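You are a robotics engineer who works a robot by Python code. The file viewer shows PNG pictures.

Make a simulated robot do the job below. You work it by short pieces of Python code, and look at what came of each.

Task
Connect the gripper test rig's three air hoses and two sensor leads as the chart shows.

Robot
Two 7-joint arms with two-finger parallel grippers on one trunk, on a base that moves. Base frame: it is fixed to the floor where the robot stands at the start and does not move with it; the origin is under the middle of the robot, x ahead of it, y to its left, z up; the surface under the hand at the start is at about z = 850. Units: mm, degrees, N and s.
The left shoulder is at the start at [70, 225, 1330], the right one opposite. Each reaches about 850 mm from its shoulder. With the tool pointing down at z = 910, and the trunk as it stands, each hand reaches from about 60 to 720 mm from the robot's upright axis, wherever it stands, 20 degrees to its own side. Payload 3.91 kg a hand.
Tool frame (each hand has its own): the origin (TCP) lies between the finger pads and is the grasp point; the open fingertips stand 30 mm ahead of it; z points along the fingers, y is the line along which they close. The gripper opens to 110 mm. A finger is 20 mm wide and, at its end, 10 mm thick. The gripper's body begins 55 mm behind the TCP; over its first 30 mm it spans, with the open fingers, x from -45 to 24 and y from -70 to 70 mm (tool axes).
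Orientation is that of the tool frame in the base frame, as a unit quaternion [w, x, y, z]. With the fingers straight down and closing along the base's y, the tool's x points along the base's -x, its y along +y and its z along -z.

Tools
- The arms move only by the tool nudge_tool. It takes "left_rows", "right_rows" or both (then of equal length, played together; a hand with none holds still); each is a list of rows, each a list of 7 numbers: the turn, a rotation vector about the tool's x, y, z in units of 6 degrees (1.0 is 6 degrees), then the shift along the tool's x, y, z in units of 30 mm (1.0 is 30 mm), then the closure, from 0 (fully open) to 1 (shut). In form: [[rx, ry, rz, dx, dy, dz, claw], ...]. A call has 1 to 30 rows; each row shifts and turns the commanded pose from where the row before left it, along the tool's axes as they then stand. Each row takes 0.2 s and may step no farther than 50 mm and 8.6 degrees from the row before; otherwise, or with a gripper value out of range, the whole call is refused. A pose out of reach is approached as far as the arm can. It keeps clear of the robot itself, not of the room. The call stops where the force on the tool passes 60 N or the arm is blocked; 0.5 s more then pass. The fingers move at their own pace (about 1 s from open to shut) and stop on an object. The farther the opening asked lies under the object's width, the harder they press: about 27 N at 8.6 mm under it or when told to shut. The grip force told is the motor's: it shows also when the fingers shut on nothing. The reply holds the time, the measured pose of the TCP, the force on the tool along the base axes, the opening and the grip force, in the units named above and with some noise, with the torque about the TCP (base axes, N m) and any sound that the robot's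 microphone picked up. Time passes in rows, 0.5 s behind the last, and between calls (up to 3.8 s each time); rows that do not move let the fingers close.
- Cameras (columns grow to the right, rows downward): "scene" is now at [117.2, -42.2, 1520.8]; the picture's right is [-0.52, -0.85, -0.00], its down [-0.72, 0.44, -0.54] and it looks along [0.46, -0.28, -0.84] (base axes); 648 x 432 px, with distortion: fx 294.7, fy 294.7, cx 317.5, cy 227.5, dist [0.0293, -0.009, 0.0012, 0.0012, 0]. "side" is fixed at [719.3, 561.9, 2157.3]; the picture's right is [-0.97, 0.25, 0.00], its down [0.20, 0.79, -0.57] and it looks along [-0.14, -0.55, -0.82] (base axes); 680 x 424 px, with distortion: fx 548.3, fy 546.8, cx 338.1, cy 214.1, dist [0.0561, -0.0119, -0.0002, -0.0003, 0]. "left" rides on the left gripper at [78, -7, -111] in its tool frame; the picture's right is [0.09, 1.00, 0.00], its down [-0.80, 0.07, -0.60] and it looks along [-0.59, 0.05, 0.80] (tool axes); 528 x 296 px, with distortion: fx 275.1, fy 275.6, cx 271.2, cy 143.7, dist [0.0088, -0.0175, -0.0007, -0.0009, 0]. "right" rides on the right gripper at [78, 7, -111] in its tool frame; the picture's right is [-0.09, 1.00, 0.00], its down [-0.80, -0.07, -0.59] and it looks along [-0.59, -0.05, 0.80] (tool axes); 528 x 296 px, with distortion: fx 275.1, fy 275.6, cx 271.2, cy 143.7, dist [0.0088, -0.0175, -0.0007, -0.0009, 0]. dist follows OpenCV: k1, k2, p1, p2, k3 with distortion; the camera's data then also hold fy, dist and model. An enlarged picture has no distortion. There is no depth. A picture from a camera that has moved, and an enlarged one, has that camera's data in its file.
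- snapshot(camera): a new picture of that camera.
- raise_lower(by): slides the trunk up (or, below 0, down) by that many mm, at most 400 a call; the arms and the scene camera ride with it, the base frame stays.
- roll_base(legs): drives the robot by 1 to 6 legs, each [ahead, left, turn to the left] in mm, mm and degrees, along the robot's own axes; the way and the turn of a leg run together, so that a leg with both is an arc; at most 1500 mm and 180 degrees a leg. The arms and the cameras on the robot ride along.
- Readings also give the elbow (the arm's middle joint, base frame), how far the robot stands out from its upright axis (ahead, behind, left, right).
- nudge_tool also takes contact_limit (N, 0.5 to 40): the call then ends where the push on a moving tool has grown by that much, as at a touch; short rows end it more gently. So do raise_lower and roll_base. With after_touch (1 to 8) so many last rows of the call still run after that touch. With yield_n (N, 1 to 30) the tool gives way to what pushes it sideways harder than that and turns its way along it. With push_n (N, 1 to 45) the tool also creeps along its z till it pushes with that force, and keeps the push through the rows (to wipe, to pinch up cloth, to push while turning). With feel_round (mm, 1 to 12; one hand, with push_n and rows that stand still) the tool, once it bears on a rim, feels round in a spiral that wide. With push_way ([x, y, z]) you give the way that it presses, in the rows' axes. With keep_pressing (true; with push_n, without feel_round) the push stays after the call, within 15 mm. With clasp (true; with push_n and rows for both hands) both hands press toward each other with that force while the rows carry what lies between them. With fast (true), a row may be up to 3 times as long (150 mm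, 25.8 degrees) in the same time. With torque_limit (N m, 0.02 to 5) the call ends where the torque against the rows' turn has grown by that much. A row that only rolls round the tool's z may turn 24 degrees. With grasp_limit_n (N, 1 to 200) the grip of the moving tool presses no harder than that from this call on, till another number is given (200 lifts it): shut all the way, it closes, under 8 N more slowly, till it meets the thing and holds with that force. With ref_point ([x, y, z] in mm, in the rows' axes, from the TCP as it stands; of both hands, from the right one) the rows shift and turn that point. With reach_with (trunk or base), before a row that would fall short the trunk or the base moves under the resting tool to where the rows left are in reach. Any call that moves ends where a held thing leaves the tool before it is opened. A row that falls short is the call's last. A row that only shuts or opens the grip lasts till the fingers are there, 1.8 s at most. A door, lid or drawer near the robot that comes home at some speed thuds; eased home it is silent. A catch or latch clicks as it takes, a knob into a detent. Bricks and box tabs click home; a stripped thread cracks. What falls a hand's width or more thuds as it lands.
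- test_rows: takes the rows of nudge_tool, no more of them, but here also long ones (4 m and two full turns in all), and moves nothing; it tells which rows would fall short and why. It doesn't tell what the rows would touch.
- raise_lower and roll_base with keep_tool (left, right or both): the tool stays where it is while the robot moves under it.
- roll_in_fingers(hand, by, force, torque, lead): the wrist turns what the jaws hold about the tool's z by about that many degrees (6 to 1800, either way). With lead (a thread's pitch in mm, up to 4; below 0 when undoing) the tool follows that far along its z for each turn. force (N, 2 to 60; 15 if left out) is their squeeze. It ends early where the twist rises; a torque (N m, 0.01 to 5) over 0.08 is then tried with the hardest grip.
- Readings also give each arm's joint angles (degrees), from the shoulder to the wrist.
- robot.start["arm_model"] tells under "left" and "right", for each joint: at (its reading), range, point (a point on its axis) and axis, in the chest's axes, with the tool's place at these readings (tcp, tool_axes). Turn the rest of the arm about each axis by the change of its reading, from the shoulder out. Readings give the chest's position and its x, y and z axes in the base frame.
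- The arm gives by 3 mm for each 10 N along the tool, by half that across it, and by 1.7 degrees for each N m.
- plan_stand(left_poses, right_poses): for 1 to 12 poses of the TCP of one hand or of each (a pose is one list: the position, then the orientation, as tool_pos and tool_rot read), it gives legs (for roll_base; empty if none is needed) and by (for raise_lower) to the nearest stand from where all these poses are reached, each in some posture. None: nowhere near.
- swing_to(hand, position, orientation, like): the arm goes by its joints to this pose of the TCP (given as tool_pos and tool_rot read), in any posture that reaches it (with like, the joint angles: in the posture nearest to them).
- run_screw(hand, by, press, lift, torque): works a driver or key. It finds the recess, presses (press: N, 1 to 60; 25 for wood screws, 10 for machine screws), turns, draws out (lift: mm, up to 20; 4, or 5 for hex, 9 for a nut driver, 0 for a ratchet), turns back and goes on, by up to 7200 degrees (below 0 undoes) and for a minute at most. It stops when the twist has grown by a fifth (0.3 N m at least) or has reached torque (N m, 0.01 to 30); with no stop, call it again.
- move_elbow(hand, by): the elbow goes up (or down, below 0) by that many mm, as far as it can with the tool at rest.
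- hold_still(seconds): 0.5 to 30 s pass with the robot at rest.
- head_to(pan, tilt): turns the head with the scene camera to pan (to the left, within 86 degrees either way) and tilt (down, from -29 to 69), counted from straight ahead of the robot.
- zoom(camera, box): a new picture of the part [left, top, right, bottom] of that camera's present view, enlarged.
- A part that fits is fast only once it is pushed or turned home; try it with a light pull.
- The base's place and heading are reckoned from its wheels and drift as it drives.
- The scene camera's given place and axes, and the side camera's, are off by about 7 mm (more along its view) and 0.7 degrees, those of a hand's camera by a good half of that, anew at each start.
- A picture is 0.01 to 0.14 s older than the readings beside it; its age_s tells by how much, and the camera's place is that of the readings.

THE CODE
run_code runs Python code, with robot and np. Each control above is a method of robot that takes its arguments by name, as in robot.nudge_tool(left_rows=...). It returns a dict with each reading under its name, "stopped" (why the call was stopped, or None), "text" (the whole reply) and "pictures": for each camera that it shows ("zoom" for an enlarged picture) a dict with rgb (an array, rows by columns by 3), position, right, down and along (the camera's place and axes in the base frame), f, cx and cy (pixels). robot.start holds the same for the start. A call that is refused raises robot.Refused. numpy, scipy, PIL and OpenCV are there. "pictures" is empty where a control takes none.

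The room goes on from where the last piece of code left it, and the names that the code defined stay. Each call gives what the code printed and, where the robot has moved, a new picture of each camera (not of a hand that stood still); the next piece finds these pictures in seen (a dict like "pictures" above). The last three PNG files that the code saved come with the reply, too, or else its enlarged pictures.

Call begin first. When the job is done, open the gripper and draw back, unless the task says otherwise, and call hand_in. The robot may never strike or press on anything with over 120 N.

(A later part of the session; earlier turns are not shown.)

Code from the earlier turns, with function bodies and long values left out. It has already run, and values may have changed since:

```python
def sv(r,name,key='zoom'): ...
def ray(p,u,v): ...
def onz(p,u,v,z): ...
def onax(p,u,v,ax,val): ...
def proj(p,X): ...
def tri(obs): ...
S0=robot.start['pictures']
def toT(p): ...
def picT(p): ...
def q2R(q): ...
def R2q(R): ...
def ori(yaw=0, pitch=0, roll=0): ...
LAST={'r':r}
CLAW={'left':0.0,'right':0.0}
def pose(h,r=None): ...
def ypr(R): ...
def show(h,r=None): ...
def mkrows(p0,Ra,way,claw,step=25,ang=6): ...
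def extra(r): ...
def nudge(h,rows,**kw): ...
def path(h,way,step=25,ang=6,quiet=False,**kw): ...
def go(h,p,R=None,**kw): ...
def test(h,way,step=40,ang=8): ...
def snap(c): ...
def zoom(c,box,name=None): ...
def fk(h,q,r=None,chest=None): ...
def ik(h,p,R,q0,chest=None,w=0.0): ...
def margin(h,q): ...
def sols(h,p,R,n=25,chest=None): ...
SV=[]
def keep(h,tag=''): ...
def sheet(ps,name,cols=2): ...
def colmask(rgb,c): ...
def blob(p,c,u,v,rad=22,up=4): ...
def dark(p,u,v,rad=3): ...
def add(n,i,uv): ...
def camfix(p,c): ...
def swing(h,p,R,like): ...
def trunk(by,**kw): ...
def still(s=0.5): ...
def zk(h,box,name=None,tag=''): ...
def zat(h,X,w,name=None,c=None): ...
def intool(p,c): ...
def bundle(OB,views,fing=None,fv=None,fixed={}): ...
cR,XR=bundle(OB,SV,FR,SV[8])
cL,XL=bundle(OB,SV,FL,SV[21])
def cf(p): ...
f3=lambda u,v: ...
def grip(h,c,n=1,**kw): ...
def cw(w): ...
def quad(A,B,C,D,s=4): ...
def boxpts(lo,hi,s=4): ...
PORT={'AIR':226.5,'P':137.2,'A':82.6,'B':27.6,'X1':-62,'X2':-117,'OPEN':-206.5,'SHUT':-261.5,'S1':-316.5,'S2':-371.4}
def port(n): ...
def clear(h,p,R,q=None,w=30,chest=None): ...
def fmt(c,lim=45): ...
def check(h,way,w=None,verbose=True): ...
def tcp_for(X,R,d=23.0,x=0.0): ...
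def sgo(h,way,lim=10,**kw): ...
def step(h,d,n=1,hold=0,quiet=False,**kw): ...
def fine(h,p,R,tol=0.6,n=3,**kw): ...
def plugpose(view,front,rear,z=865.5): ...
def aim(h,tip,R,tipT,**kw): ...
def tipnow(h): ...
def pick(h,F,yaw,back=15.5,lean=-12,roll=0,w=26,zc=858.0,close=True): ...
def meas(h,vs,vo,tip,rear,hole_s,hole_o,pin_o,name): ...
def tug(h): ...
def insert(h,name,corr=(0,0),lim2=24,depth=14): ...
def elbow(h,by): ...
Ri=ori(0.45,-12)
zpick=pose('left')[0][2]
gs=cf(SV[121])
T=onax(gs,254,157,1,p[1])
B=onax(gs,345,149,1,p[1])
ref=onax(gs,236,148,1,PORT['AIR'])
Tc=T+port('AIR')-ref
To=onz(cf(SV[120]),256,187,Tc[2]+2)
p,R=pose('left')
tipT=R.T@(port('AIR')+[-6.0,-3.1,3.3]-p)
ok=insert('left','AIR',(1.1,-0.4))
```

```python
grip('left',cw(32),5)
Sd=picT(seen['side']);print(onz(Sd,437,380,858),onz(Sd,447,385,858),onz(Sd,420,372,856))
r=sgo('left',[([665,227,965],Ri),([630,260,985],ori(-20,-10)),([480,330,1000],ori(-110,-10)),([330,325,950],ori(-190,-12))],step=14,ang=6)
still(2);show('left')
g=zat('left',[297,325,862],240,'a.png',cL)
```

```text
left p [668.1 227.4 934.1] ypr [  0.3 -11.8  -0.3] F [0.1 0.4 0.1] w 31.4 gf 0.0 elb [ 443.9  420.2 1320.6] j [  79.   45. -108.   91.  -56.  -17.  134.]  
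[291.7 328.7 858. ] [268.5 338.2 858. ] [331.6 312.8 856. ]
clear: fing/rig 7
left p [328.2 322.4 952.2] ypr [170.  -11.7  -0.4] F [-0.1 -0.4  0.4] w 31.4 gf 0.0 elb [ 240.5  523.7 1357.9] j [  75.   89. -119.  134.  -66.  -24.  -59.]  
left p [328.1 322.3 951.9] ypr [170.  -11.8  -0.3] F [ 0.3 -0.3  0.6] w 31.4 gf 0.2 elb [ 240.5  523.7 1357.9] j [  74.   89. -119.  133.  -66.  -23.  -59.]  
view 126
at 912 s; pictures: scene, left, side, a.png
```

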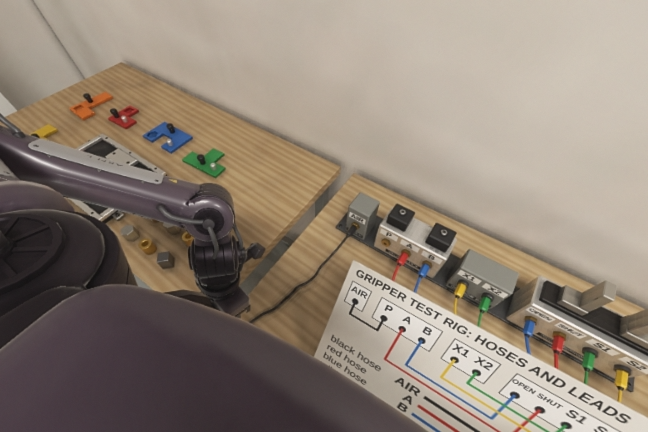

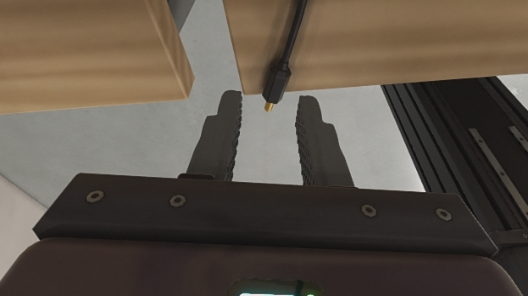

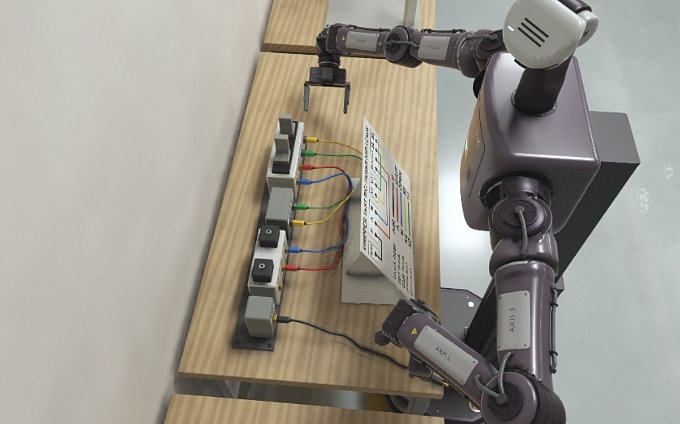

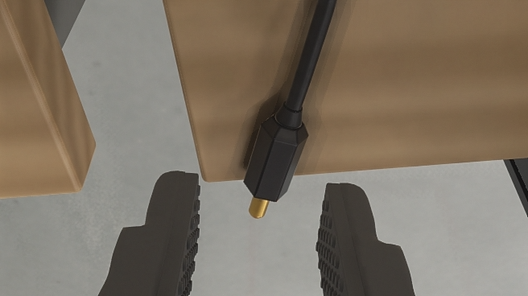

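```python
F,yaw=plugpose(126,(263,198),(286,140))
R=pick('left',F,yaw,back=15.5,lean=-12,w=32)
zpick=pose('left')[0][2]
g=zk('left',[200,60,340,200],'a.png')
way=[([315,315,915],ori(162,-12)),([350,270,940],ori(195,-12)),([420,225,955],ori(240,-12)),([530,210,955],ori(290,-12)),([615,175,950],ori(330,-12)),([645,137.2,945],Ri)]
check('left',way);test('left',way)
```

```text
front [277.7 327.2 865.5] rear [302.8 316.9 865.5] len 27.2 yaw 157.7
clear: 
left p [296.4 320.4 899.9] ypr [157.6 -11.9  -0.1] F [ 0.2 -0.2  0.2] w 31.4 gf 0.0 elb [ 270.5  521.6 1337.3] j [  66.   82. -125.  129.  -53.  -33.  -74.]  
left p [296.3 320.5 900.2] ypr [157.7 -11.9  -0. ] F [ 0.4 -1.   1.1] w 31.4 gf 0.0 elb [ 270.5  521.6 1337.3] j [  66.   82. -125.  129.  -53.  -33.  -74.]  
d [  0.3  -1.  -14.7] moved [ -0.4  -0.5 -16.4] at [295.9 320.  883.8] F [ 0.1 -0.5  0.7] T [-0.0, 0.01, -0.03] w 31.4 
  >> stopped in row 8 (left hand): the force on the tool changed by as much as was asked; the commanded pose now lies on the row's line, as far along as the tool got
d [ 0  0 -9] moved [-0.4 -1.3 -2.2] at [295.5 318.8 881.7] F [0.5 0.2 0.2] T [0.03, -0.01, 0.0] w 31.5 stopped in row 8 (left hand): the force on the tool changed by as much as was asked; the commanded pose now lies on the row's line, as far along as the tool got
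left p [295.3 318.6 881.7] ypr [157.7 -11.9  -0. ] F [0.7 0.5 0.2] w 31.4 gf 0.2 elb [ 279.5  517.5 1327.9] j [  63.   79. -126.  126.  -49.  -33.  -75.]  
target [296.6 319.5 881.5] err [-1.3 -0.8  0.2]
left p [294.7 320.3 882. ] ypr [157.7 -11.9  -0. ] F [ 0.  -0.1  0. ] w 16.5 gf 26.8 elb [ 279.2  518.  1327.2] j [  63.   80. -125.  126.  -49.  -33.  -75.]  
 -> [315. 315. 915.] [162. -12.  -0.] e 0.0 [  68.   81. -122.  130.  -59.  -29.  -66.] | 
 -> [350. 270. 940.] [-165.  -12.   -0.] e 0.0 [  71.   77. -116.  131.  -63.  -20.  -27.] | 
 -> [420. 225. 955.] [-120.  -12.   -0.] e 0.0 [  73.   72. -109.  128.  -59.  -14.   19.] | 
 -> [530. 210. 955.] [-70. -12.   0.] e 0.0 [  72.   63. -102.  116.  -56.  -15.   66.] | 
 -> [615. 175. 950.] [-30. -12.   0.] e 0.0 [ 70.  48. -96. 102. -60. -21. 107.] | body/chart 44
 -> [645.  137.2 945. ] [  0.5 -12.   -0. ] e 0.0 [ 68.  36. -92.  92. -68. -28. 142.] | cam/chart 23, fing/rig 28, body/rig 31
every row is in reach
at 924 s; pictures: scene, left, side, a.png
```

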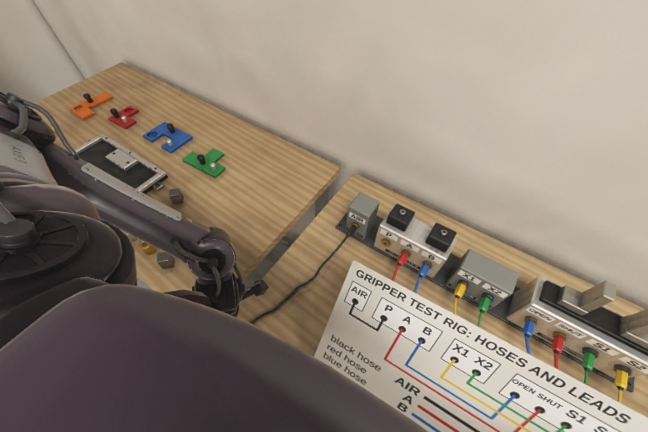

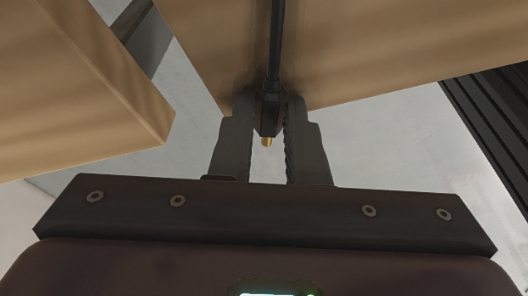

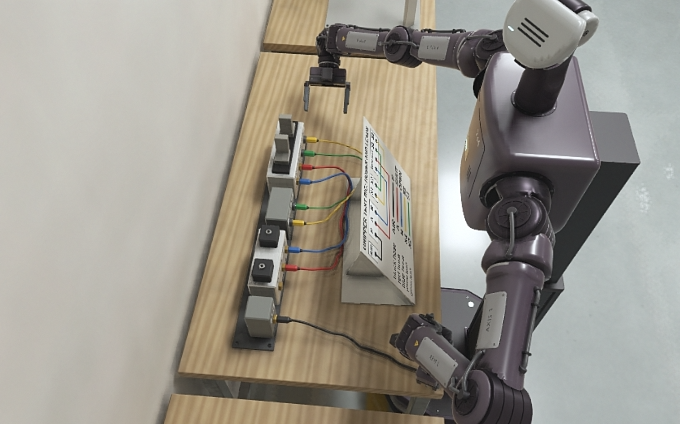

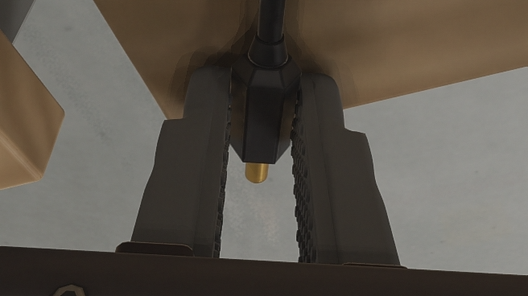

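```python
r=sgo('left',way[:4],step=10,ang=5)
zs=zoom('side',[230,230,440,410],'a.png')
assert np.linalg.norm(LAST['r']['left_force'])<3
r=sgo('left',way[4:],step=7,ang=4)
still(2.5);show('left')
g=zk('left',[200,60,340,200],'b.png');print(len(SV)-1)
g2=zat('right',[670,137,915],88,'c.png',cR)
```

```text
clear: 
left p [532.1 209.  953.6] ypr [-69.9 -12.1   0.3] F [-0.2 -0.4  0.1] w 16.5 gf 26.6 elb [ 359.1  487.5 1314.4] j [ 68.  64. -98. 115. -57. -15.  65.]  
clear: cam/chart 23, fing/rig 28
left p [645.4 136.  947.1] ypr [  0.4 -12.   -0.1] F [-0.1 -0.3 -0.2] w 16.5 gf 26.6 elb [ 454.3  384.9 1271.8] j [ 67.  36. -90.  92. -69. -29. 141.]  
left p [645.3 136.  947.2] ypr [  0.3 -12.   -0.2] F [-0.5 -0.4 -0.2] w 16.5 gf 27.2 elb [ 454.3  384.9 1271.8] j [ 67.  36. -90.  92. -69. -29. 141.]  
128
view 129
at 939 s; pictures: scene, left, side, a.png, b.png, c.png
```

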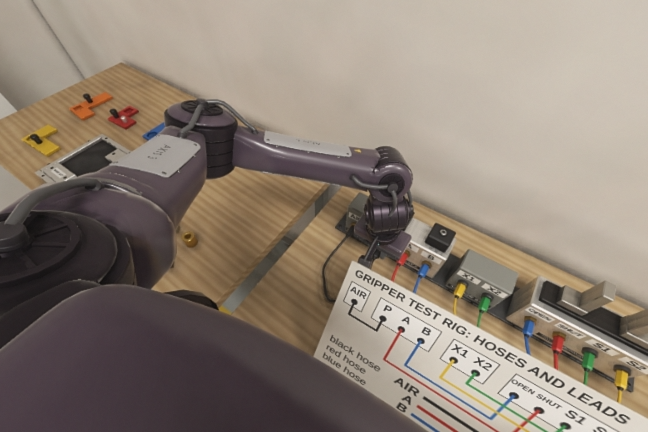

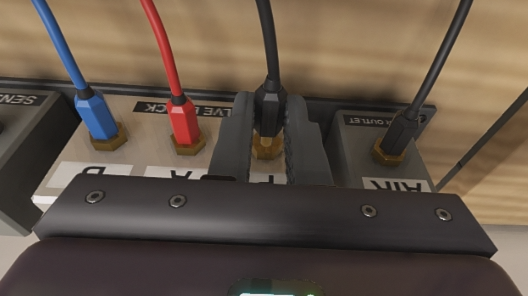

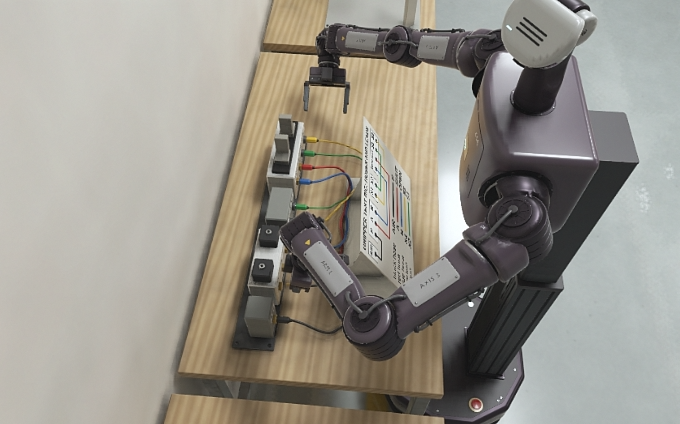

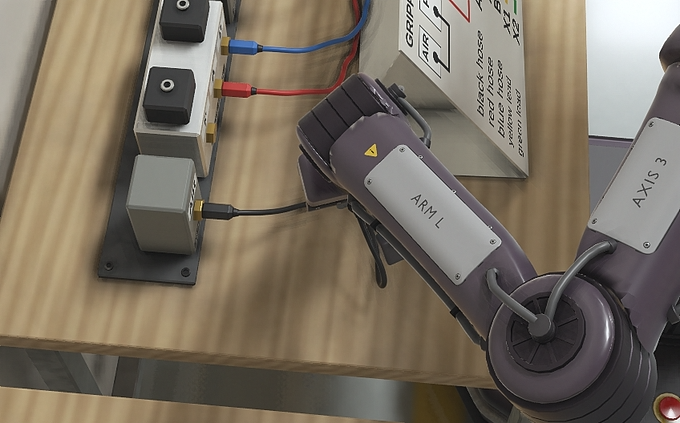

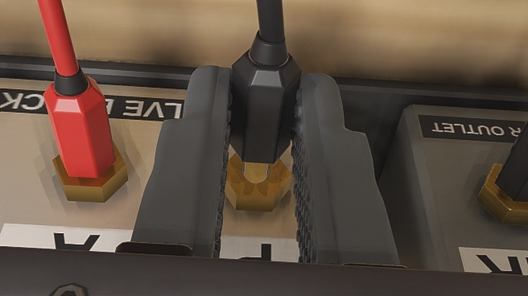

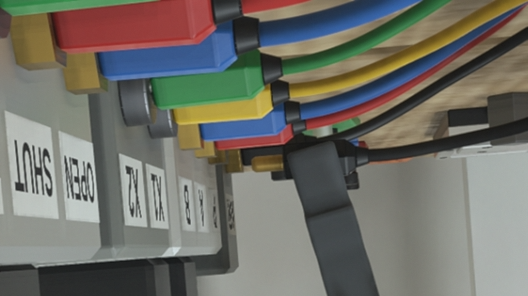

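```python
tipT=np.array([-28.5,0.3,31.3])
print(fmt(clear('left',port('P')+[14,0,0]-Ri@tipT,Ri,w=17)))
aim('left',port('P')-[5,0,0],Ri,tipT);still(1);print(tipnow('left')-port('P'))
g=zk('left',[215,95,315,195],'a.png');print(len(SV)-1)
g2=zat('right',[690,137,960],120,'c.png',cR)
```

```text
fing/rig 4, body/rig 5
left p [651.1 136.9 934.6] ypr [  0.4 -12.   -0.1] F [ 0.1 -0.4 -1. ] w 16.5 gf 27.4 elb [ 453.5  382.2 1266.8] j [ 66.  36. -90.  90. -67. -29. 139.]  
tip at [685.5 137.5 909.9]
[-3.7  0.2  0.6]
130
view 131
at 951 s; pictures: scene, left, side, a.png, c.png
```

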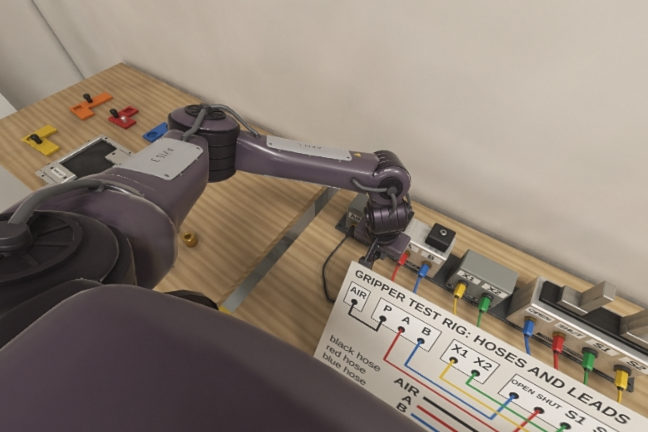

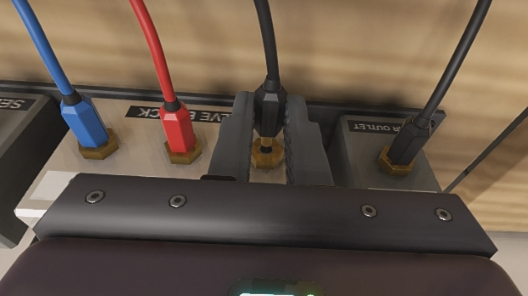

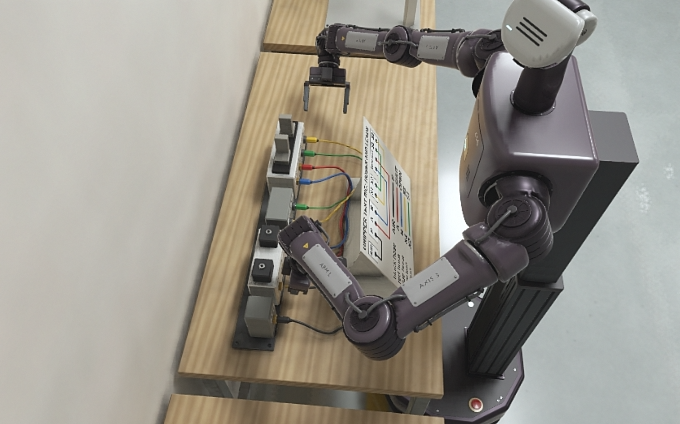

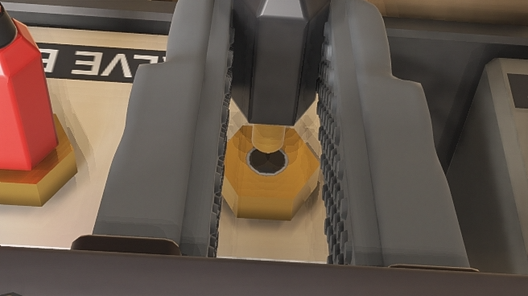

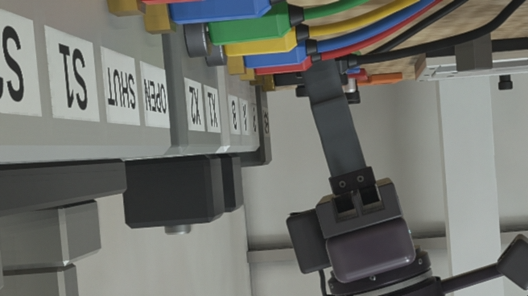

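```python
ok=insert('left','P',(0,-0.2))
g=zk('left',[215,95,315,195],'b.png')
if ok: print(tug('left'))
```

```text
left p [664.3 137.3 936.3] ypr [  0.3 -11.7  -0.2] F [-5.3  0.1 -3.2] w 16.5 gf 27.2 elb [ 461.4  377.  1270.1] j [ 67.  34. -91.  87. -66. -27. 138.]  
tip-port [9.4 0.7 2.2]
  >> heard: snap
d [11.1  0.1  0.3] moved [ 6.5 -0.4 -2. ] at [670.9 136.9 934.3] F [-14.1  -0.1   1.7] T [0.04, 0.24, 0.09] w 16.5 
left p [670.9 136.9 934.3] ypr [  0.2 -11.3  -0.1] F [-13.5   0.4   1.1] w 16.5 gf 26.9 elb [ 463.1  371.7 1271.9] j [ 67.  33. -90.  84. -67. -26. 136.]  
tip-port [15.7  0.2 -0.1] snap True
pull 6.1 N, moved -0.4
True
at 970 s; pictures: scene, left, side, b.png
```

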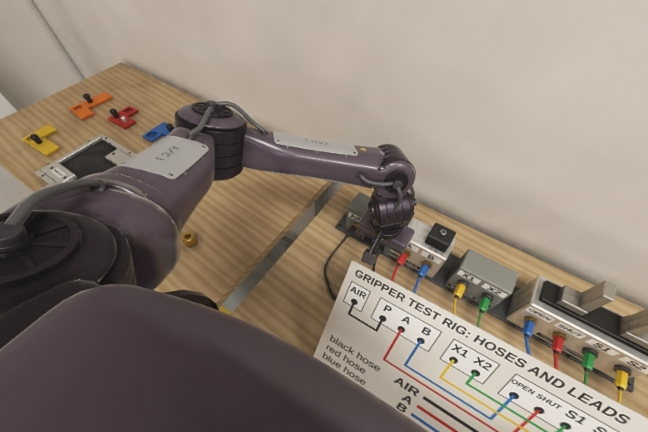

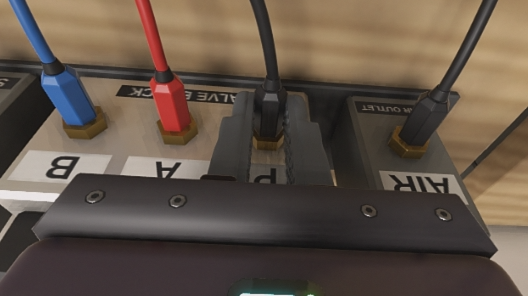

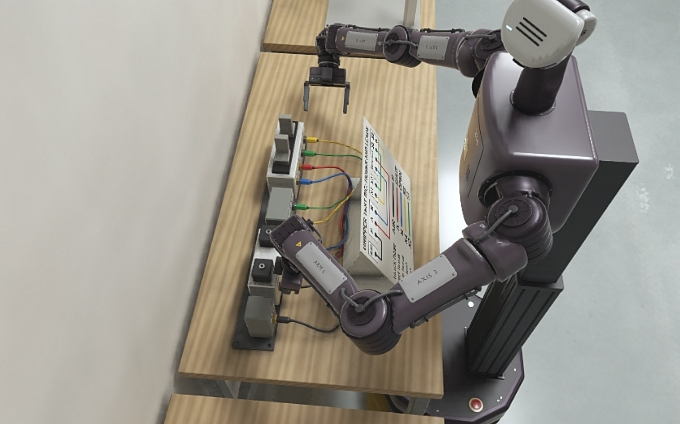

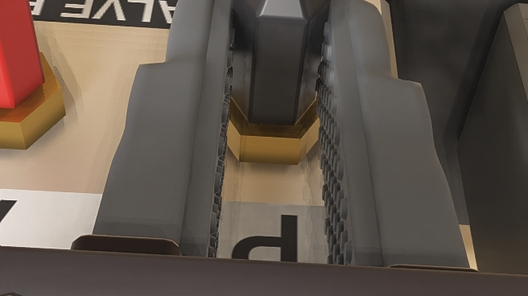

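```python
grip('left',cw(32),5)
r=sgo('left',[([668,137,965],Ri),([655,170,968],ori(0,-10)),([650,260,975],ori(0,-10)),([660,260,1120],ori(0,-5)),([690,150,1150],ori(0,5))],step=14,ang=5)
grip('left',0.0,5);still(1.5)
a1=zat('left',[680,120,909],330,None,cL)
r=sgo('right',[([620,-480,1020],ori(80,-25)),([640,-460,1130],ori(20,-5)),([690,-290,1160],ori(0,3))],step=14,ang=5);still(1.5)
a2=zat('right',[680,-290,909],240,None,cR)
a3=zat('right',[680,-90,909],170,None,cR)
a4=zat('left',[680,-80,909],170,None,cL)
sheet([a1,a2,a3,a4],'a.png')
```

```text
left p [671.3 136.8 934.3] ypr [  0.3 -12.    0. ] F [-0.2  0.3  0.7] w 31.4 gf 0.1 elb [ 459.5  373.9 1267.8] j [ 67.  34. -90.  85. -66. -27. 136.]  
clear: fing/rig 5, body/rig 17
left p [ 691.2  149.3 1148.8] ypr [ 0.2  4.9 -0.2] F [-0.1  0.3 -0.6] w 31.4 gf 0.1 elb [ 483.   328.9 1473.9] j [ 113.   24. -119.   82.  -77.   28.  145.]  
left p [ 690.1  149.8 1150. ] ypr [0.2 4.9 0.1] F [-0.4  0.1 -0.1] w 109.7 gf 0.0 elb [ 480.3  333.3 1473.7] j [ 113.   24. -119.   82.  -77.   27.  145.]  
view 133
clear: 
right p [ 687.6 -285.5 1162.4] ypr [-0.3  3.  -0.3] F [0.  0.8 0.5] w 109.9 gf 0.1 elb [ 433.6 -409.2 1480. ] j [ 119.   40. -125.   85.  -78.   25.  130.]  
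view 134
view 135
view 136
at 992 s; pictures: scene, right, left, side, a.png
```

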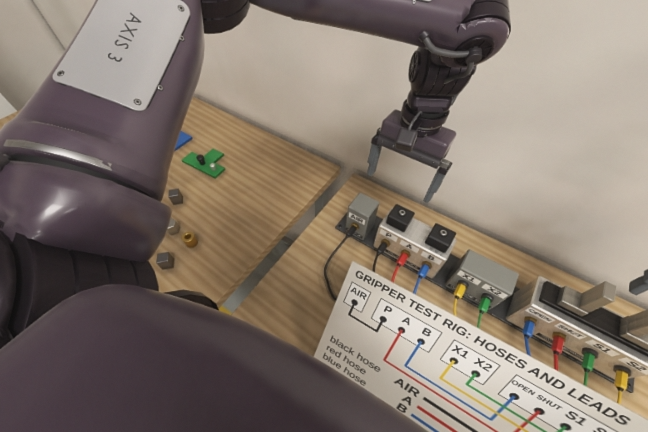

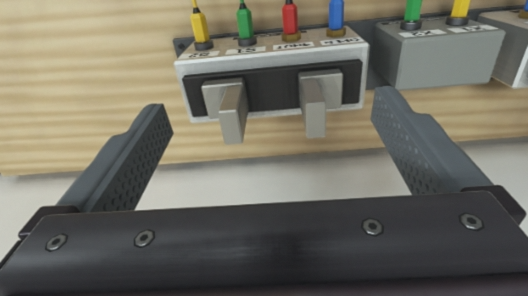

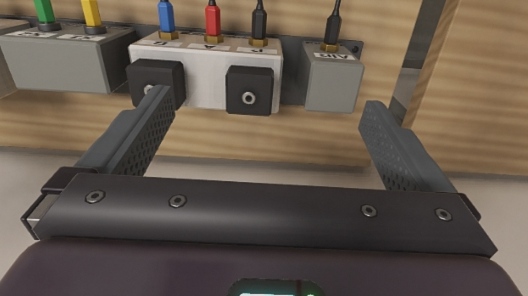

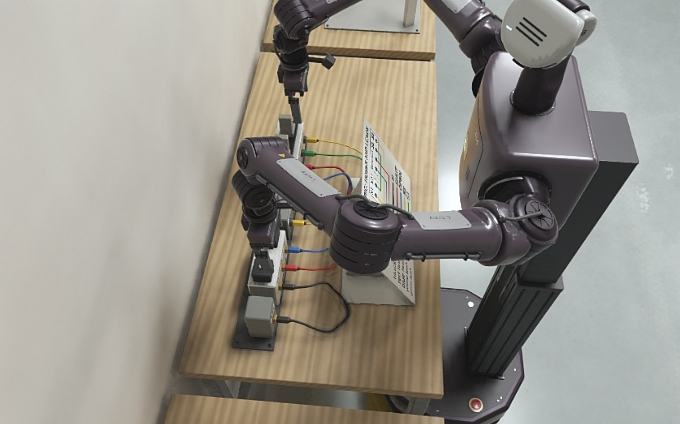

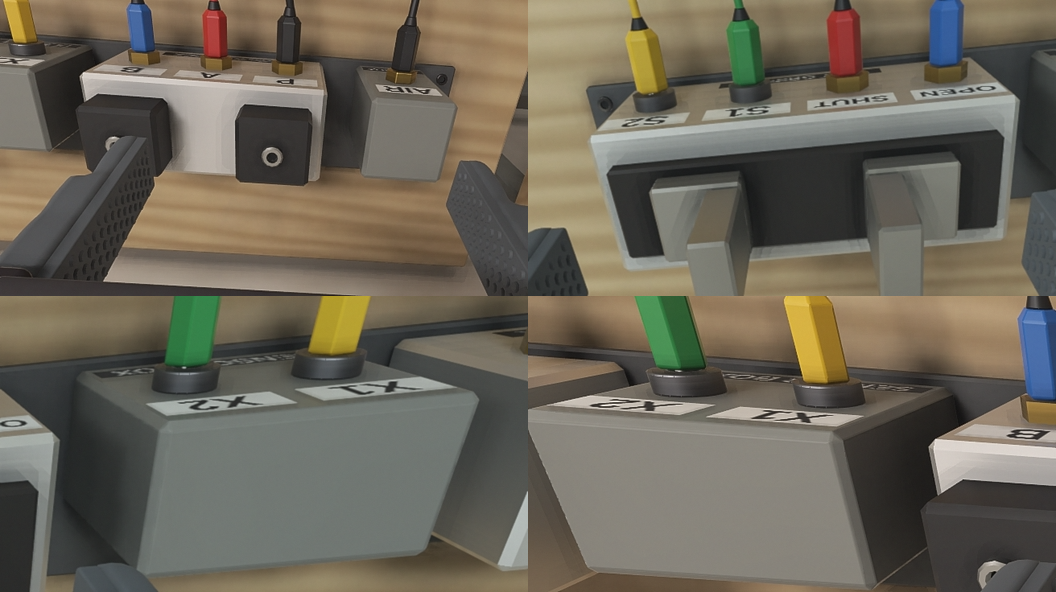

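```python
r=sgo('left',[([640,260,1200],ori(-20,0))],step=14,ang=5)
r=sgo('right',[([735,-330,1140],ori(10,8)),([742,-300,1130],ori(25,14))],step=14,ang=5);still(1.5)
b1=zat('right',[675,-90,909],88,None,cR)
b2=zat('right',[675,-345,909],100,None,cR)
b3=zat('right',[675,-235,909],100,None,cR)
sheet([b1,b2,b3],'a.png')
```

```text
clear: 
left p [ 640.8  259.6 1199.7] ypr [-20.2   0.4  -0.1] F [-0.4 -0.9  0.6] w 109.7 gf 0.0 elb [ 397.7  419.9 1513.3] j [ 132.   44. -130.  102.  -76.   27.  120.]  
clear: 
right p [ 744.6 -299.4 1133.2] ypr [25.1 13.9  0.3] F [ 0.1  0.3 -0.6] w 109.9 gf 0.0 elb [ 502.6 -290.9 1442.7] j [ 108.   15. -142.   47.  -83.   44.   86.]  
view 137
view 138
view 139
at 999 s; pictures: scene, right, left, side, a.png
```

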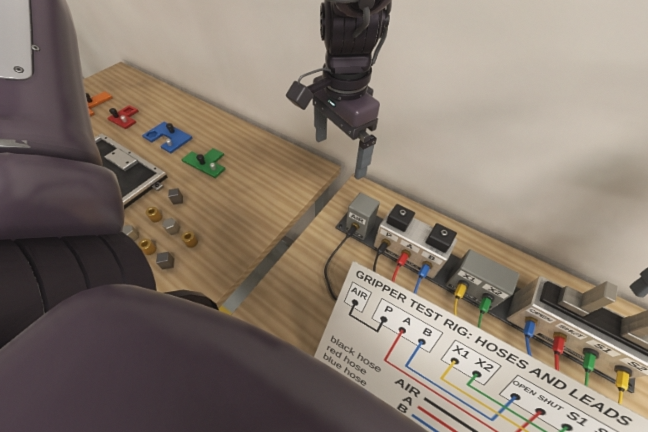

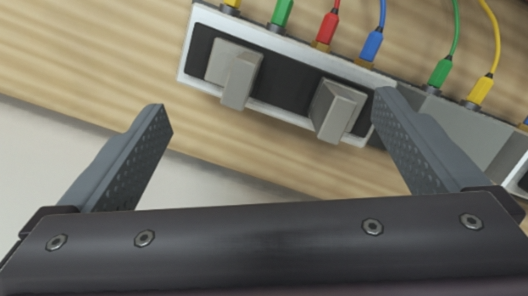

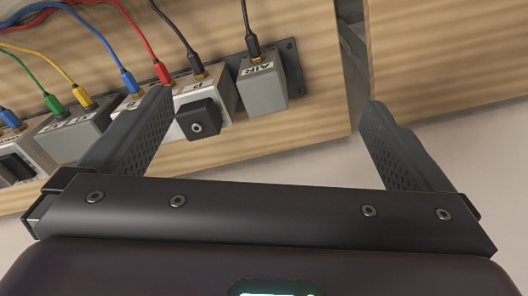

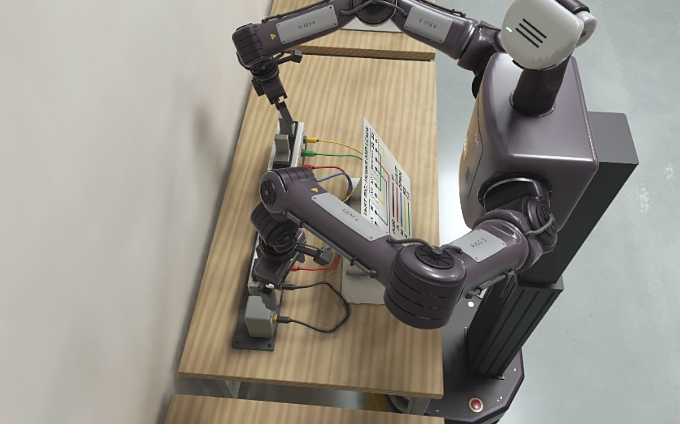

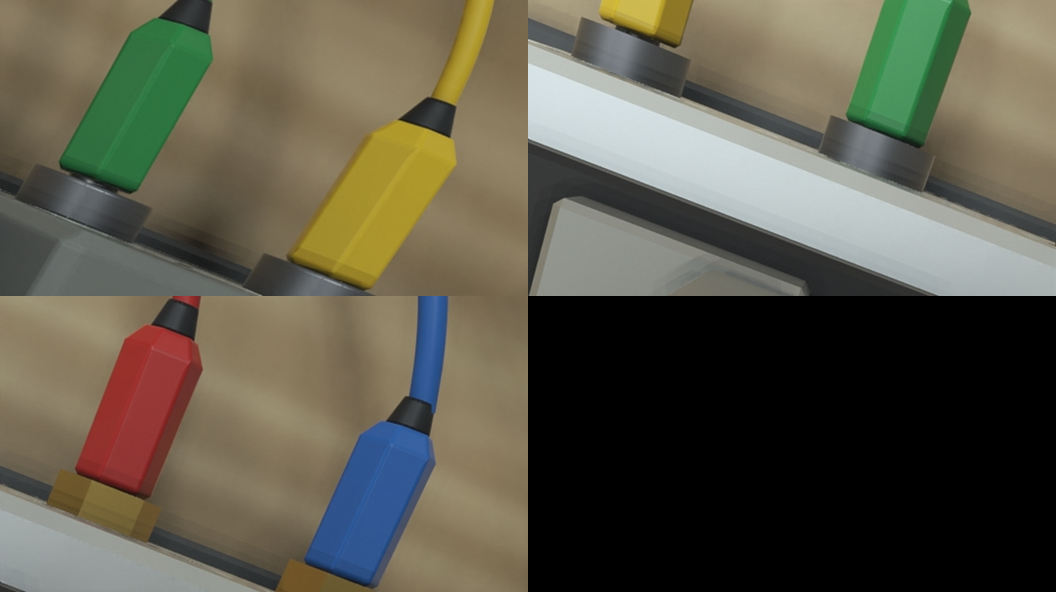

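```python
CLAW['right']=cw(30)
r=sgo('right',[([670,-420,1130],ori(15,0)),([655,-420,985],ori(0,-10)),([668,-371,965],Ri)],step=14,ang=5)
fine('right',[669,-370.5,955],Ri,n=2,tol=1)
def press(h,P,R):
    p,_=pose(h);r=step(h,np.array(P)-p,8,2,contact_limit=4);assert not r['stopped']
    fine(h,P,R,n=2,tol=1)
    grip(h,1.0,7);still(1);show(h);p0,_=pose(h)
    r=step(h,(11,0.1,0),22,contact_limit=22);still(1);show(h);print('went',pose(h)[0]-p0)
    step(h,(-4,0,0),4,3);F=toT(LAST['r'][h+'_force'])[0]
    if F<-4: step(h,(F/2.2,0,0),4,3)
    still(1);print('net',pose(h)[0]-p0)
    grip(h,cw(30),5)
press('right',[669,-370.5,934.5],Ri)
r=sgo('right',[([667,-370,964],Ri)],step=6)
```

```text
clear: body/rig 16, fing/rig 18
right p [ 664.9 -372.8  965.2] ypr [  0.2 -11.4   0.1] F [-0.1  0.2  0.3] w 29.8 gf 0.1 elb [ 380.1 -480.9 1364. ] j [  90.   61. -119.   89.  -50.   -5.  118.]  
right p [ 668.6 -371.3  954.4] ypr [  0.6 -12.4  -0.2] F [-0.6 -0.4  0.5] w 29.8 gf 0.2 elb [ 387.3 -476.4 1365.2] j [  89.   59. -121.   88.  -48.   -5.  117.]  
d [  0.4   0.8 -19.9] moved [  0.6   2.5 -19.3] at [ 669.2 -368.8  935.1] F [-0.4 -0.   0.4] T [0.04, -0.01, 0.0] w 29.8 
right p [ 668.9 -369.5  933.1] ypr [  0.3 -11.7   0.1] F [-0.8  0.8  0.5] w 29.8 gf 0.1 elb [ 395.9 -469.7 1354.8] j [  86.   57. -121.   85.  -45.   -5.  118.]  
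right p [ 668.6 -369.7  933. ] ypr [  0.3 -11.6  -0. ] F [-0.9 -0.1  0.3] w 16.8 gf 27.0 elb [ 393.9 -465.6 1356.2] j [  86.   57. -121.   85.  -46.   -5.  118.]  
right p [ 668.6 -369.7  933. ] ypr [  0.3 -11.6  -0. ] F [-1.1  0.6 -0.1] w 16.8 gf 27.4 elb [ 393.9 -465.6 1356.2] j [  86.   57. -121.   85.  -46.   -5.  118.]  
d [11.   0.1  0. ] moved [ 1.9 -1.8  1.3] at [ 670.5 -371.5  934.3] F [-18.6   1.5   5.1] T [0.01, 0.23, 0.01] w 16.8 
right p [ 670.5 -371.5  934.3] ypr [  0.5 -10.9   0.4] F [-18.6   0.9   5.6] w 16.8 gf 27.1 elb [ 403.5 -464.7 1353.9] j [  86.   56. -120.   83.  -46.   -4.  117.]  
went [ 1.9 -1.8  1.3]
d [-4  0  0] moved [-0.1  0.1 -0.2] at [ 670.3 -371.4  934.1] F [-8.8  0.1  1.2] T [-0.04, 0.17, 0.02] w 16.8 
d [-4.  0.  0.] moved [-0.1 -0.  -0.1] at [ 670.3 -371.4  934. ] F [-3.7 -0.7 -0.3] T [-0.06, 0.18, 0.0] w 16.8 
net [ 1.7 -1.7  1. ]
right p [ 670.5 -371.2  934.2] ypr [  0.5 -11.6   0.2] F [ 0.   0.  -0.3] w 29.7 gf 0.0 elb [ 393.2 -465.1 1355.8] j [  86.   57. -120.   84.  -46.   -5.  118.]  
clear: fing/rig 9, body/rig 15
right p [ 666.7 -367.5  963.2] ypr [  0.5 -12.6   0.1] F [0.6 0.5 0.3] w 29.7 gf 0.1 elb [ 383.9 -475.3 1362.2] j [  89.   61. -118.   89.  -49.   -6.  118.]
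at 1037 s; pictures: scene, right, side
```

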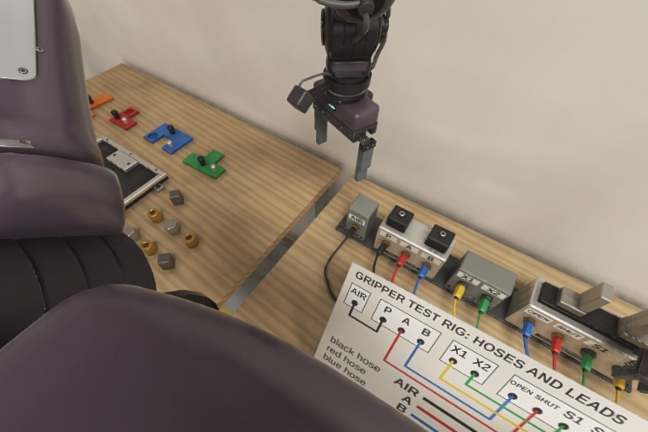

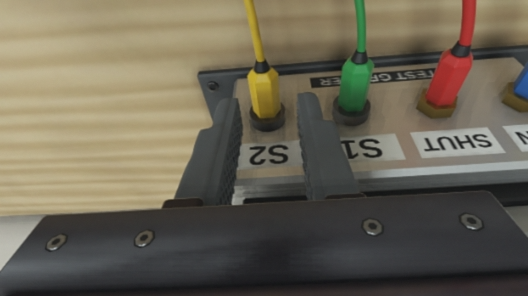

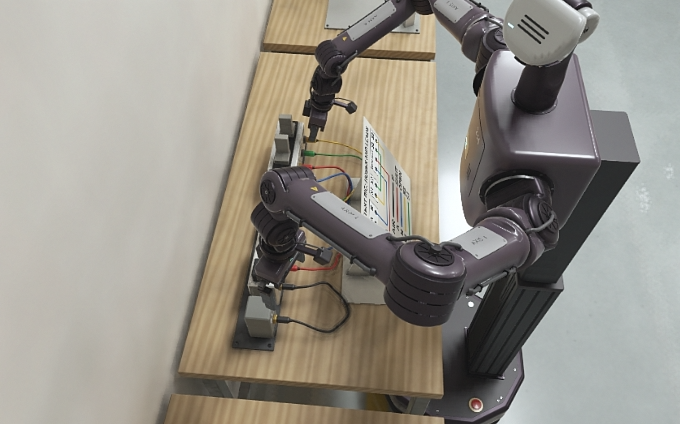

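```python
r=sgo('right',[([648,-360,968],ori(40,-10)),([640,-300,968],ori(55,-10)),([640,-130,968],ori(55,-10)),([660,-117,962],ori(10,-12)),([668,-116.5,957],Ri)],step=12,ang=5)
fine('right',[668,-116.5,955],Ri,n=2,tol=1)
press('right',[668,-116.5,934],Ri)
r=sgo('right',[([666,-117,963],Ri),([655,-122,966],ori(25,-10)),([638,-140,970],ori(60,-10)),([630,-340,985],ori(65,-10)),([630,-450,1020],ori(50,-8)),([660,-430,1130],ori(20,0))],step=12,ang=5)
grip('right',0.0,5)
r=sgo('right',[([735,-350,1140],ori(10,8)),([735,-310,1135],ori(25,14))],step=14,ang=5);still(1.5)
b1=zat('right',[680,-90,909],88,None,cR)
b2=zat('right',[675,-345,909],100,None,cR)
sheet([b1,b2],'a.png')
```

```text
clear: fing/rig 11, cam/chart 18, body/rig 20
right p [ 670.4 -117.5  958.1] ypr [ -0.  -11.8  -0.3] F [-0.9  0.3  0.3] w 29.7 gf 0.0 elb [ 491.  -355.2 1330.6] j [  82.   29. -108.   89.  -61.  -16.  148.]  
right p [ 667.8 -116.9  954.4] ypr [  0.4 -12.    0. ] F [ 0.1 -0.9  0.8] w 29.7 gf 0.0 elb [ 486.9 -352.5 1332.2] j [  84.   28. -110.   90.  -60.  -16.  149.]  
d [  0.2   0.4 -20.4] moved [ -0.8   0.9 -20.7] at [ 667.  -116.   933.7] F [-0.1 -0.3  0.5] T [-0.05, 0.01, 0.0] w 29.7 
right p [ 667.3 -115.1  934.3] ypr [  0.4 -12.    0. ] F [-0.5 -0.7 -0.5] w 29.7 gf 0.0 elb [ 489.1 -345.  1320. ] j [  81.   27. -111.   87.  -58.  -17.  148.]  
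right p [ 667.3 -116.6  934.2] ypr [  0.7 -11.9   0.1] F [-2.5  1.   0.6] w 16.7 gf 26.9 elb [ 490.5 -344.1 1321.6] j [  81.   27. -111.   87.  -58.  -17.  147.]  
right p [ 667.3 -116.6  934.2] ypr [  0.7 -11.9   0.1] F [-3.1  0.8  2.8] w 16.6 gf 26.9 elb [ 491.3 -344.9 1318.4] j [  81.   27. -111.   87.  -58.  -17.  147.]  
d [11.   0.1  0. ] moved [0.5 0.4 0.9] at [ 667.8 -116.2  935.1] F [-20.5   0.2   6.2] T [0.03, 0.35, 0.0] w 16.6 
right p [ 667.8 -116.2  935.1] ypr [  0.8 -10.7   0.2] F [-20.5   0.2   5.3] w 16.6 gf 27.5 elb [ 491.3 -341.2 1319. ] j [  81.   26. -111.   84.  -59.  -15.  146.]  
went [0.5 0.4 0.9]
d [-4  0  0] moved [-0.1  0.1 -0.1] at [ 667.7 -116.2  935. ] F [-13.8   1.3   4. ] T [0.01, 0.28, 0.0] w 16.6 
d [-6.3  0.   0. ] moved [-0.4  0.1 -0.4] at [ 667.3 -116.1  934.6] F [-2.   1.4  0.9] T [-0.0, 0.15, 0.05] w 16.6 
net [-0.1  0.5  0.4]
right p [ 670.2 -116.3  933.6] ypr [  0.7 -11.9   0.1] F [-0.2 -0.2  1.2] w 29.6 gf 0.1 elb [ 491.3 -350.  1317.3] j [  81.   27. -111.   86.  -58.  -17.  147.]  
clear: fing/rig 7, cam/chart 19, body/rig 25
right p [ 657.1 -429.4 1131.6] ypr [19.6 -0.1 -0. ] F [-0.   0.1  0.4] w 29.6 gf 0.1 elb [ 369.9 -476.9 1433.2] j [ 114.   61. -122.   82.  -81.   13.   90.]  
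right p [ 656.8 -429.6 1131.1] ypr [19.6 -0.1  0.2] F [-0.1 -0.1  0.3] w 109.9 gf 0.1 elb [ 371.3 -479.6 1434.8] j [ 114.   61. -122.   83.  -81.   12.   90.]  
clear: 
right p [ 734.8 -308.7 1135.8] ypr [25.2 14.   0. ] F [ 0.  -0.6  0.4] w 109.9 gf 0.1 elb [ 495.9 -303.6 1454.7] j [ 110.   18. -142.   53.  -81.   43.   89.]  
view 140
view 141
at 1092 s; pictures: scene, right, side, a.png
```

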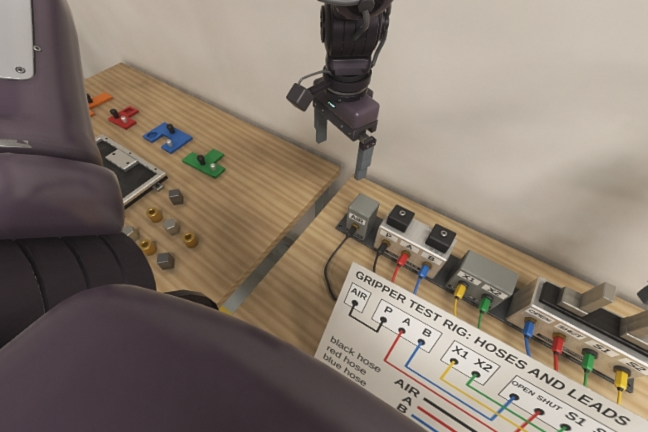

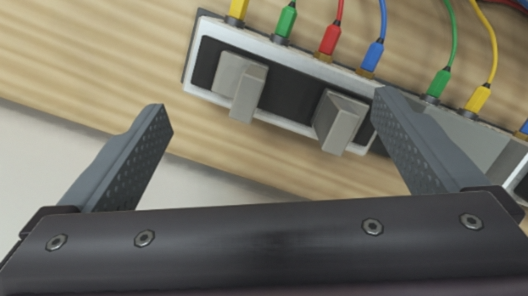

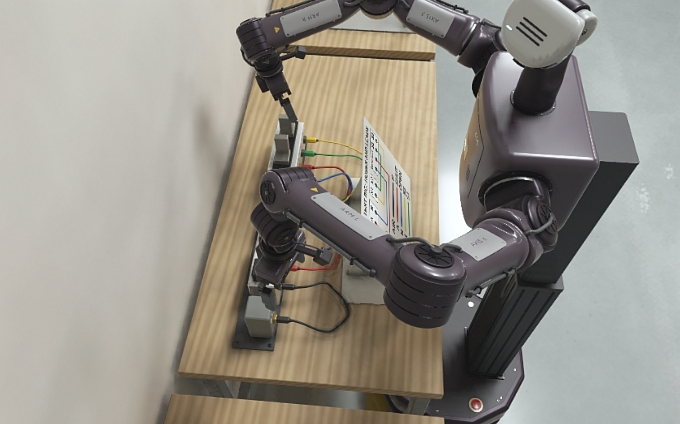

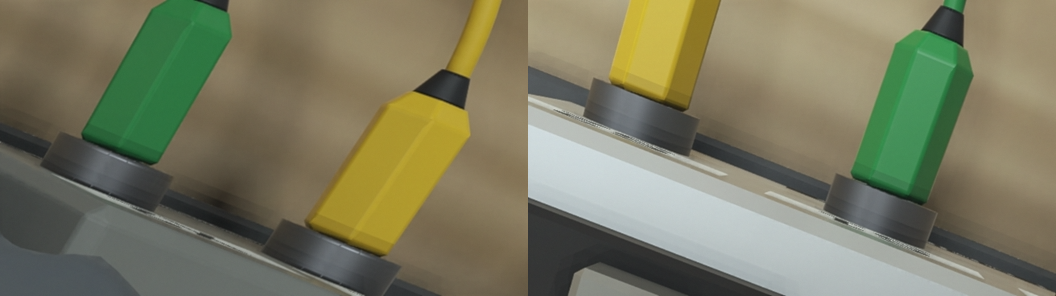

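```python
r=sgo('right',[([640,-450,1170],ori(10,0)),([560,-540,1150],ori(0,0))],step=14,ang=5)
r=sgo('left',[([700,170,1160],ori(-20,5)),([735,140,1135],ori(-20,13))],step=14,ang=5);still(1.5)
b1=zat('left',[675,55,909],110,None,cL)
b2=zat('left',[675,182,909],140,None,cL)
sheet([b1,b2],'a.png')
```

```text
clear: 
Traceback (most recent call last):
  File "code98", line 2, in <module>
    r=sgo('right',[([640,-450,1170],ori(10,0)),([560,-540,1150],ori(0,0))],step=14,ang=5)
  File "code25", line 9, in sgo
    if bad or not ok: raise Exception(f'not moved: {bad} {t["text"][:400]}')
                      ^^^^^^^^^^^^^^^^^^^^^^^^^^^^^^^^^^^^^^^^^^^^^^^^^^^^^^
Exception: not moved: {} right hand would fall short: row 7 (row 7: joint 3, 5 at its end (1 is at the shoulder); short by 35.0 mm and 3.0 degrees; another posture of the arm reaches the last pose; with reach_with the robot looks for a place from which the rows are in reach)
at 1092 s; pictures: scene, side
```

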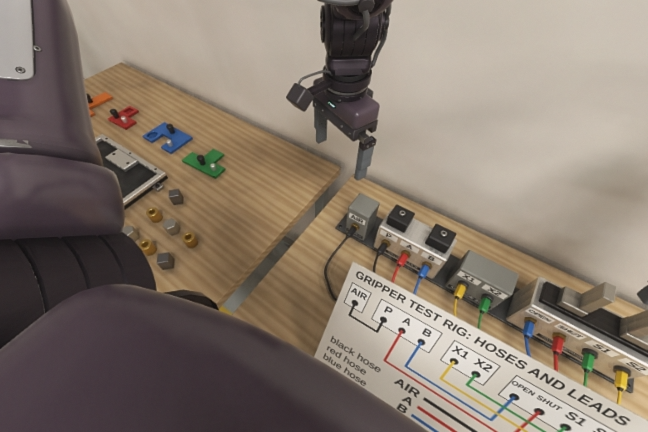

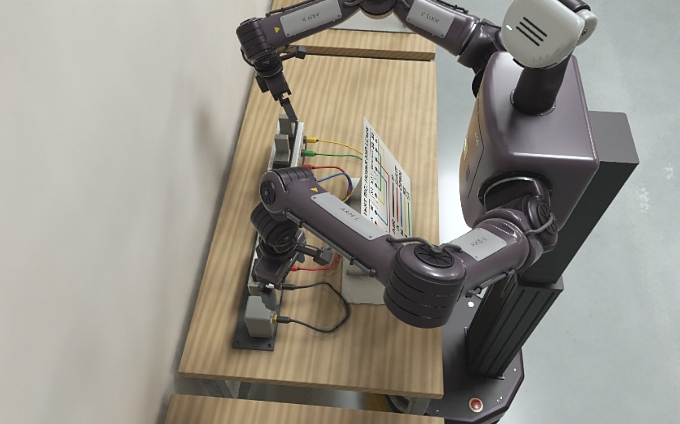

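```python
r=sgo('right',[([660,-430,1135],ori(15,0)),([570,-540,1090],ori(5,-15))],step=14,ang=5)
r=sgo('left',[([700,170,1160],ori(-20,5)),([735,140,1135],ori(-20,13))],step=14,ang=5);still(1.5)
b1=zat('left',[675,55,909],110,None,cL)
b2=zat('left',[675,182,909],140,None,cL)
sheet([b1,b2],'a.png')
```

```text
clear: 
right p [ 570.3 -540.6 1088.6] ypr [  5.  -14.8  -0.2] F [0.2 0.1 0.8] w 109.9 gf 0.0 elb [ 213.3 -528.9 1362.6] j [ 121.   96. -124.   94.  -72.   -1.   84.]  
clear: 
left p [ 734.4  139.2 1137.3] ypr [-20.1  12.7   0.1] F [0.6 0.  0.1] w 109.7 gf 0.0 elb [ 508.9  225.3 1461.8] j [ 109.    3. -136.   53.  -79.   47.  112.]  
view 142
view 143
at 1103 s; pictures: scene, right, left, side, a.png
```

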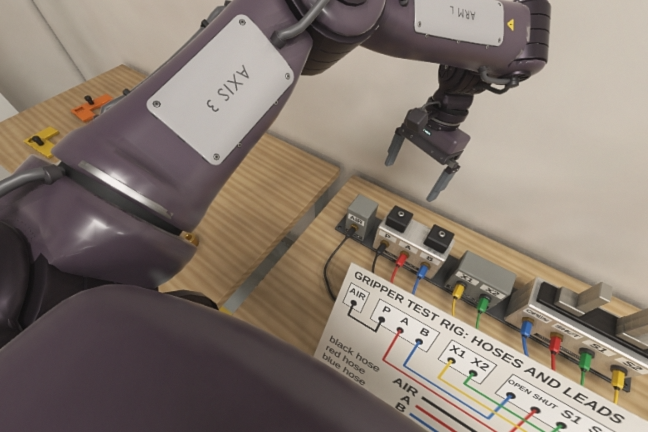

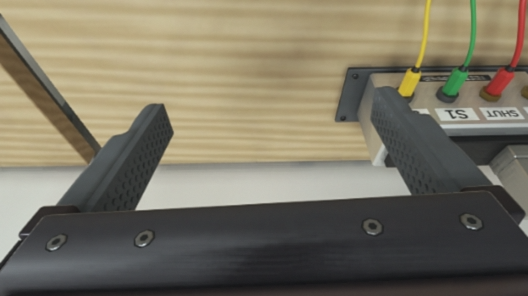

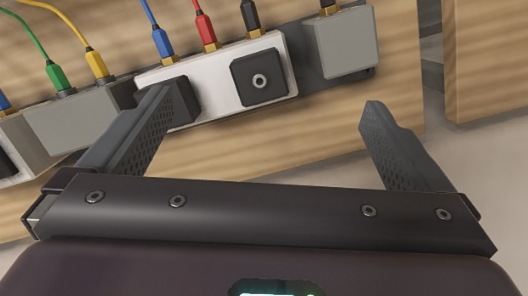

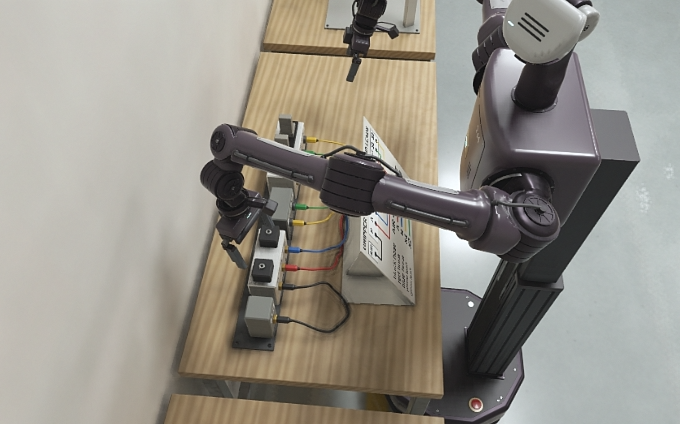

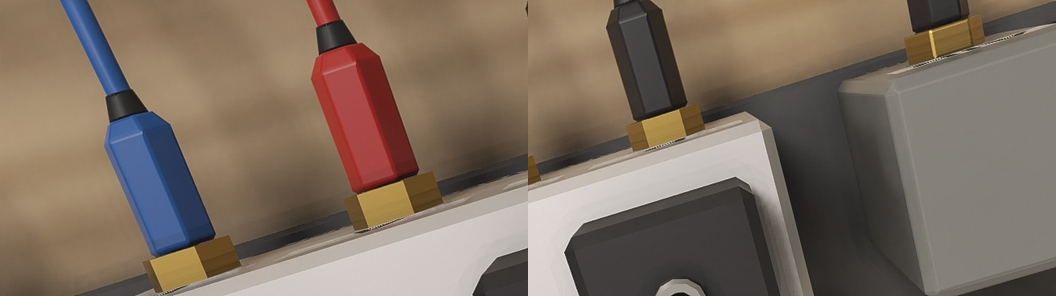

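```python
r=sgo('left',[([690,220,1170],ori(-20,3)),([560,380,1140],ori(-30,-15))],step=14,ang=5)
LAST['r']=robot.head_to(pan=0,tilt=62);still(4)
show('left');show('right')
zoom('scene',[190,130,510,345],'a.png')
zs=zoom('side',[220,100,450,360],'b.png')
Sd=snap('side');S00=picT(S0['side'])
sheet([{'rgb':S00['rgb'][90:350,220:450]},{'rgb':Sd['rgb'][90:350,220:450]}],'c.png')
```

```text
clear: 
left p [ 559.7  381.4 1137.1] ypr [-29.8 -14.7   0. ] F [-0.2  0.3 -0.5] w 109.7 gf 0.1 elb [ 233.6  524.9 1374.3] j [ 132.   92. -128.  118.  -79.    2.   88.]  
left p [ 559.2  381.4 1137.1] ypr [-29.8 -14.7   0. ] F [ 0.2 -0.2 -0.5] w 109.7 gf 0.1 elb [ 237.4  524.  1377. ] j [ 132.   92. -128.  118.  -80.    2.   88.]  
right p [ 570.7 -541.3 1087.7] ypr [  4.9 -14.8  -0.2] F [ 0.3  0.1 -0.2] w 109.9 gf 0.0 elb [ 214.7 -526.1 1360.9] j [ 122.   96. -125.   94.  -72.   -1.   84.]
at 1113 s; pictures: scene, left, side, a.png, b.png, c.png
```

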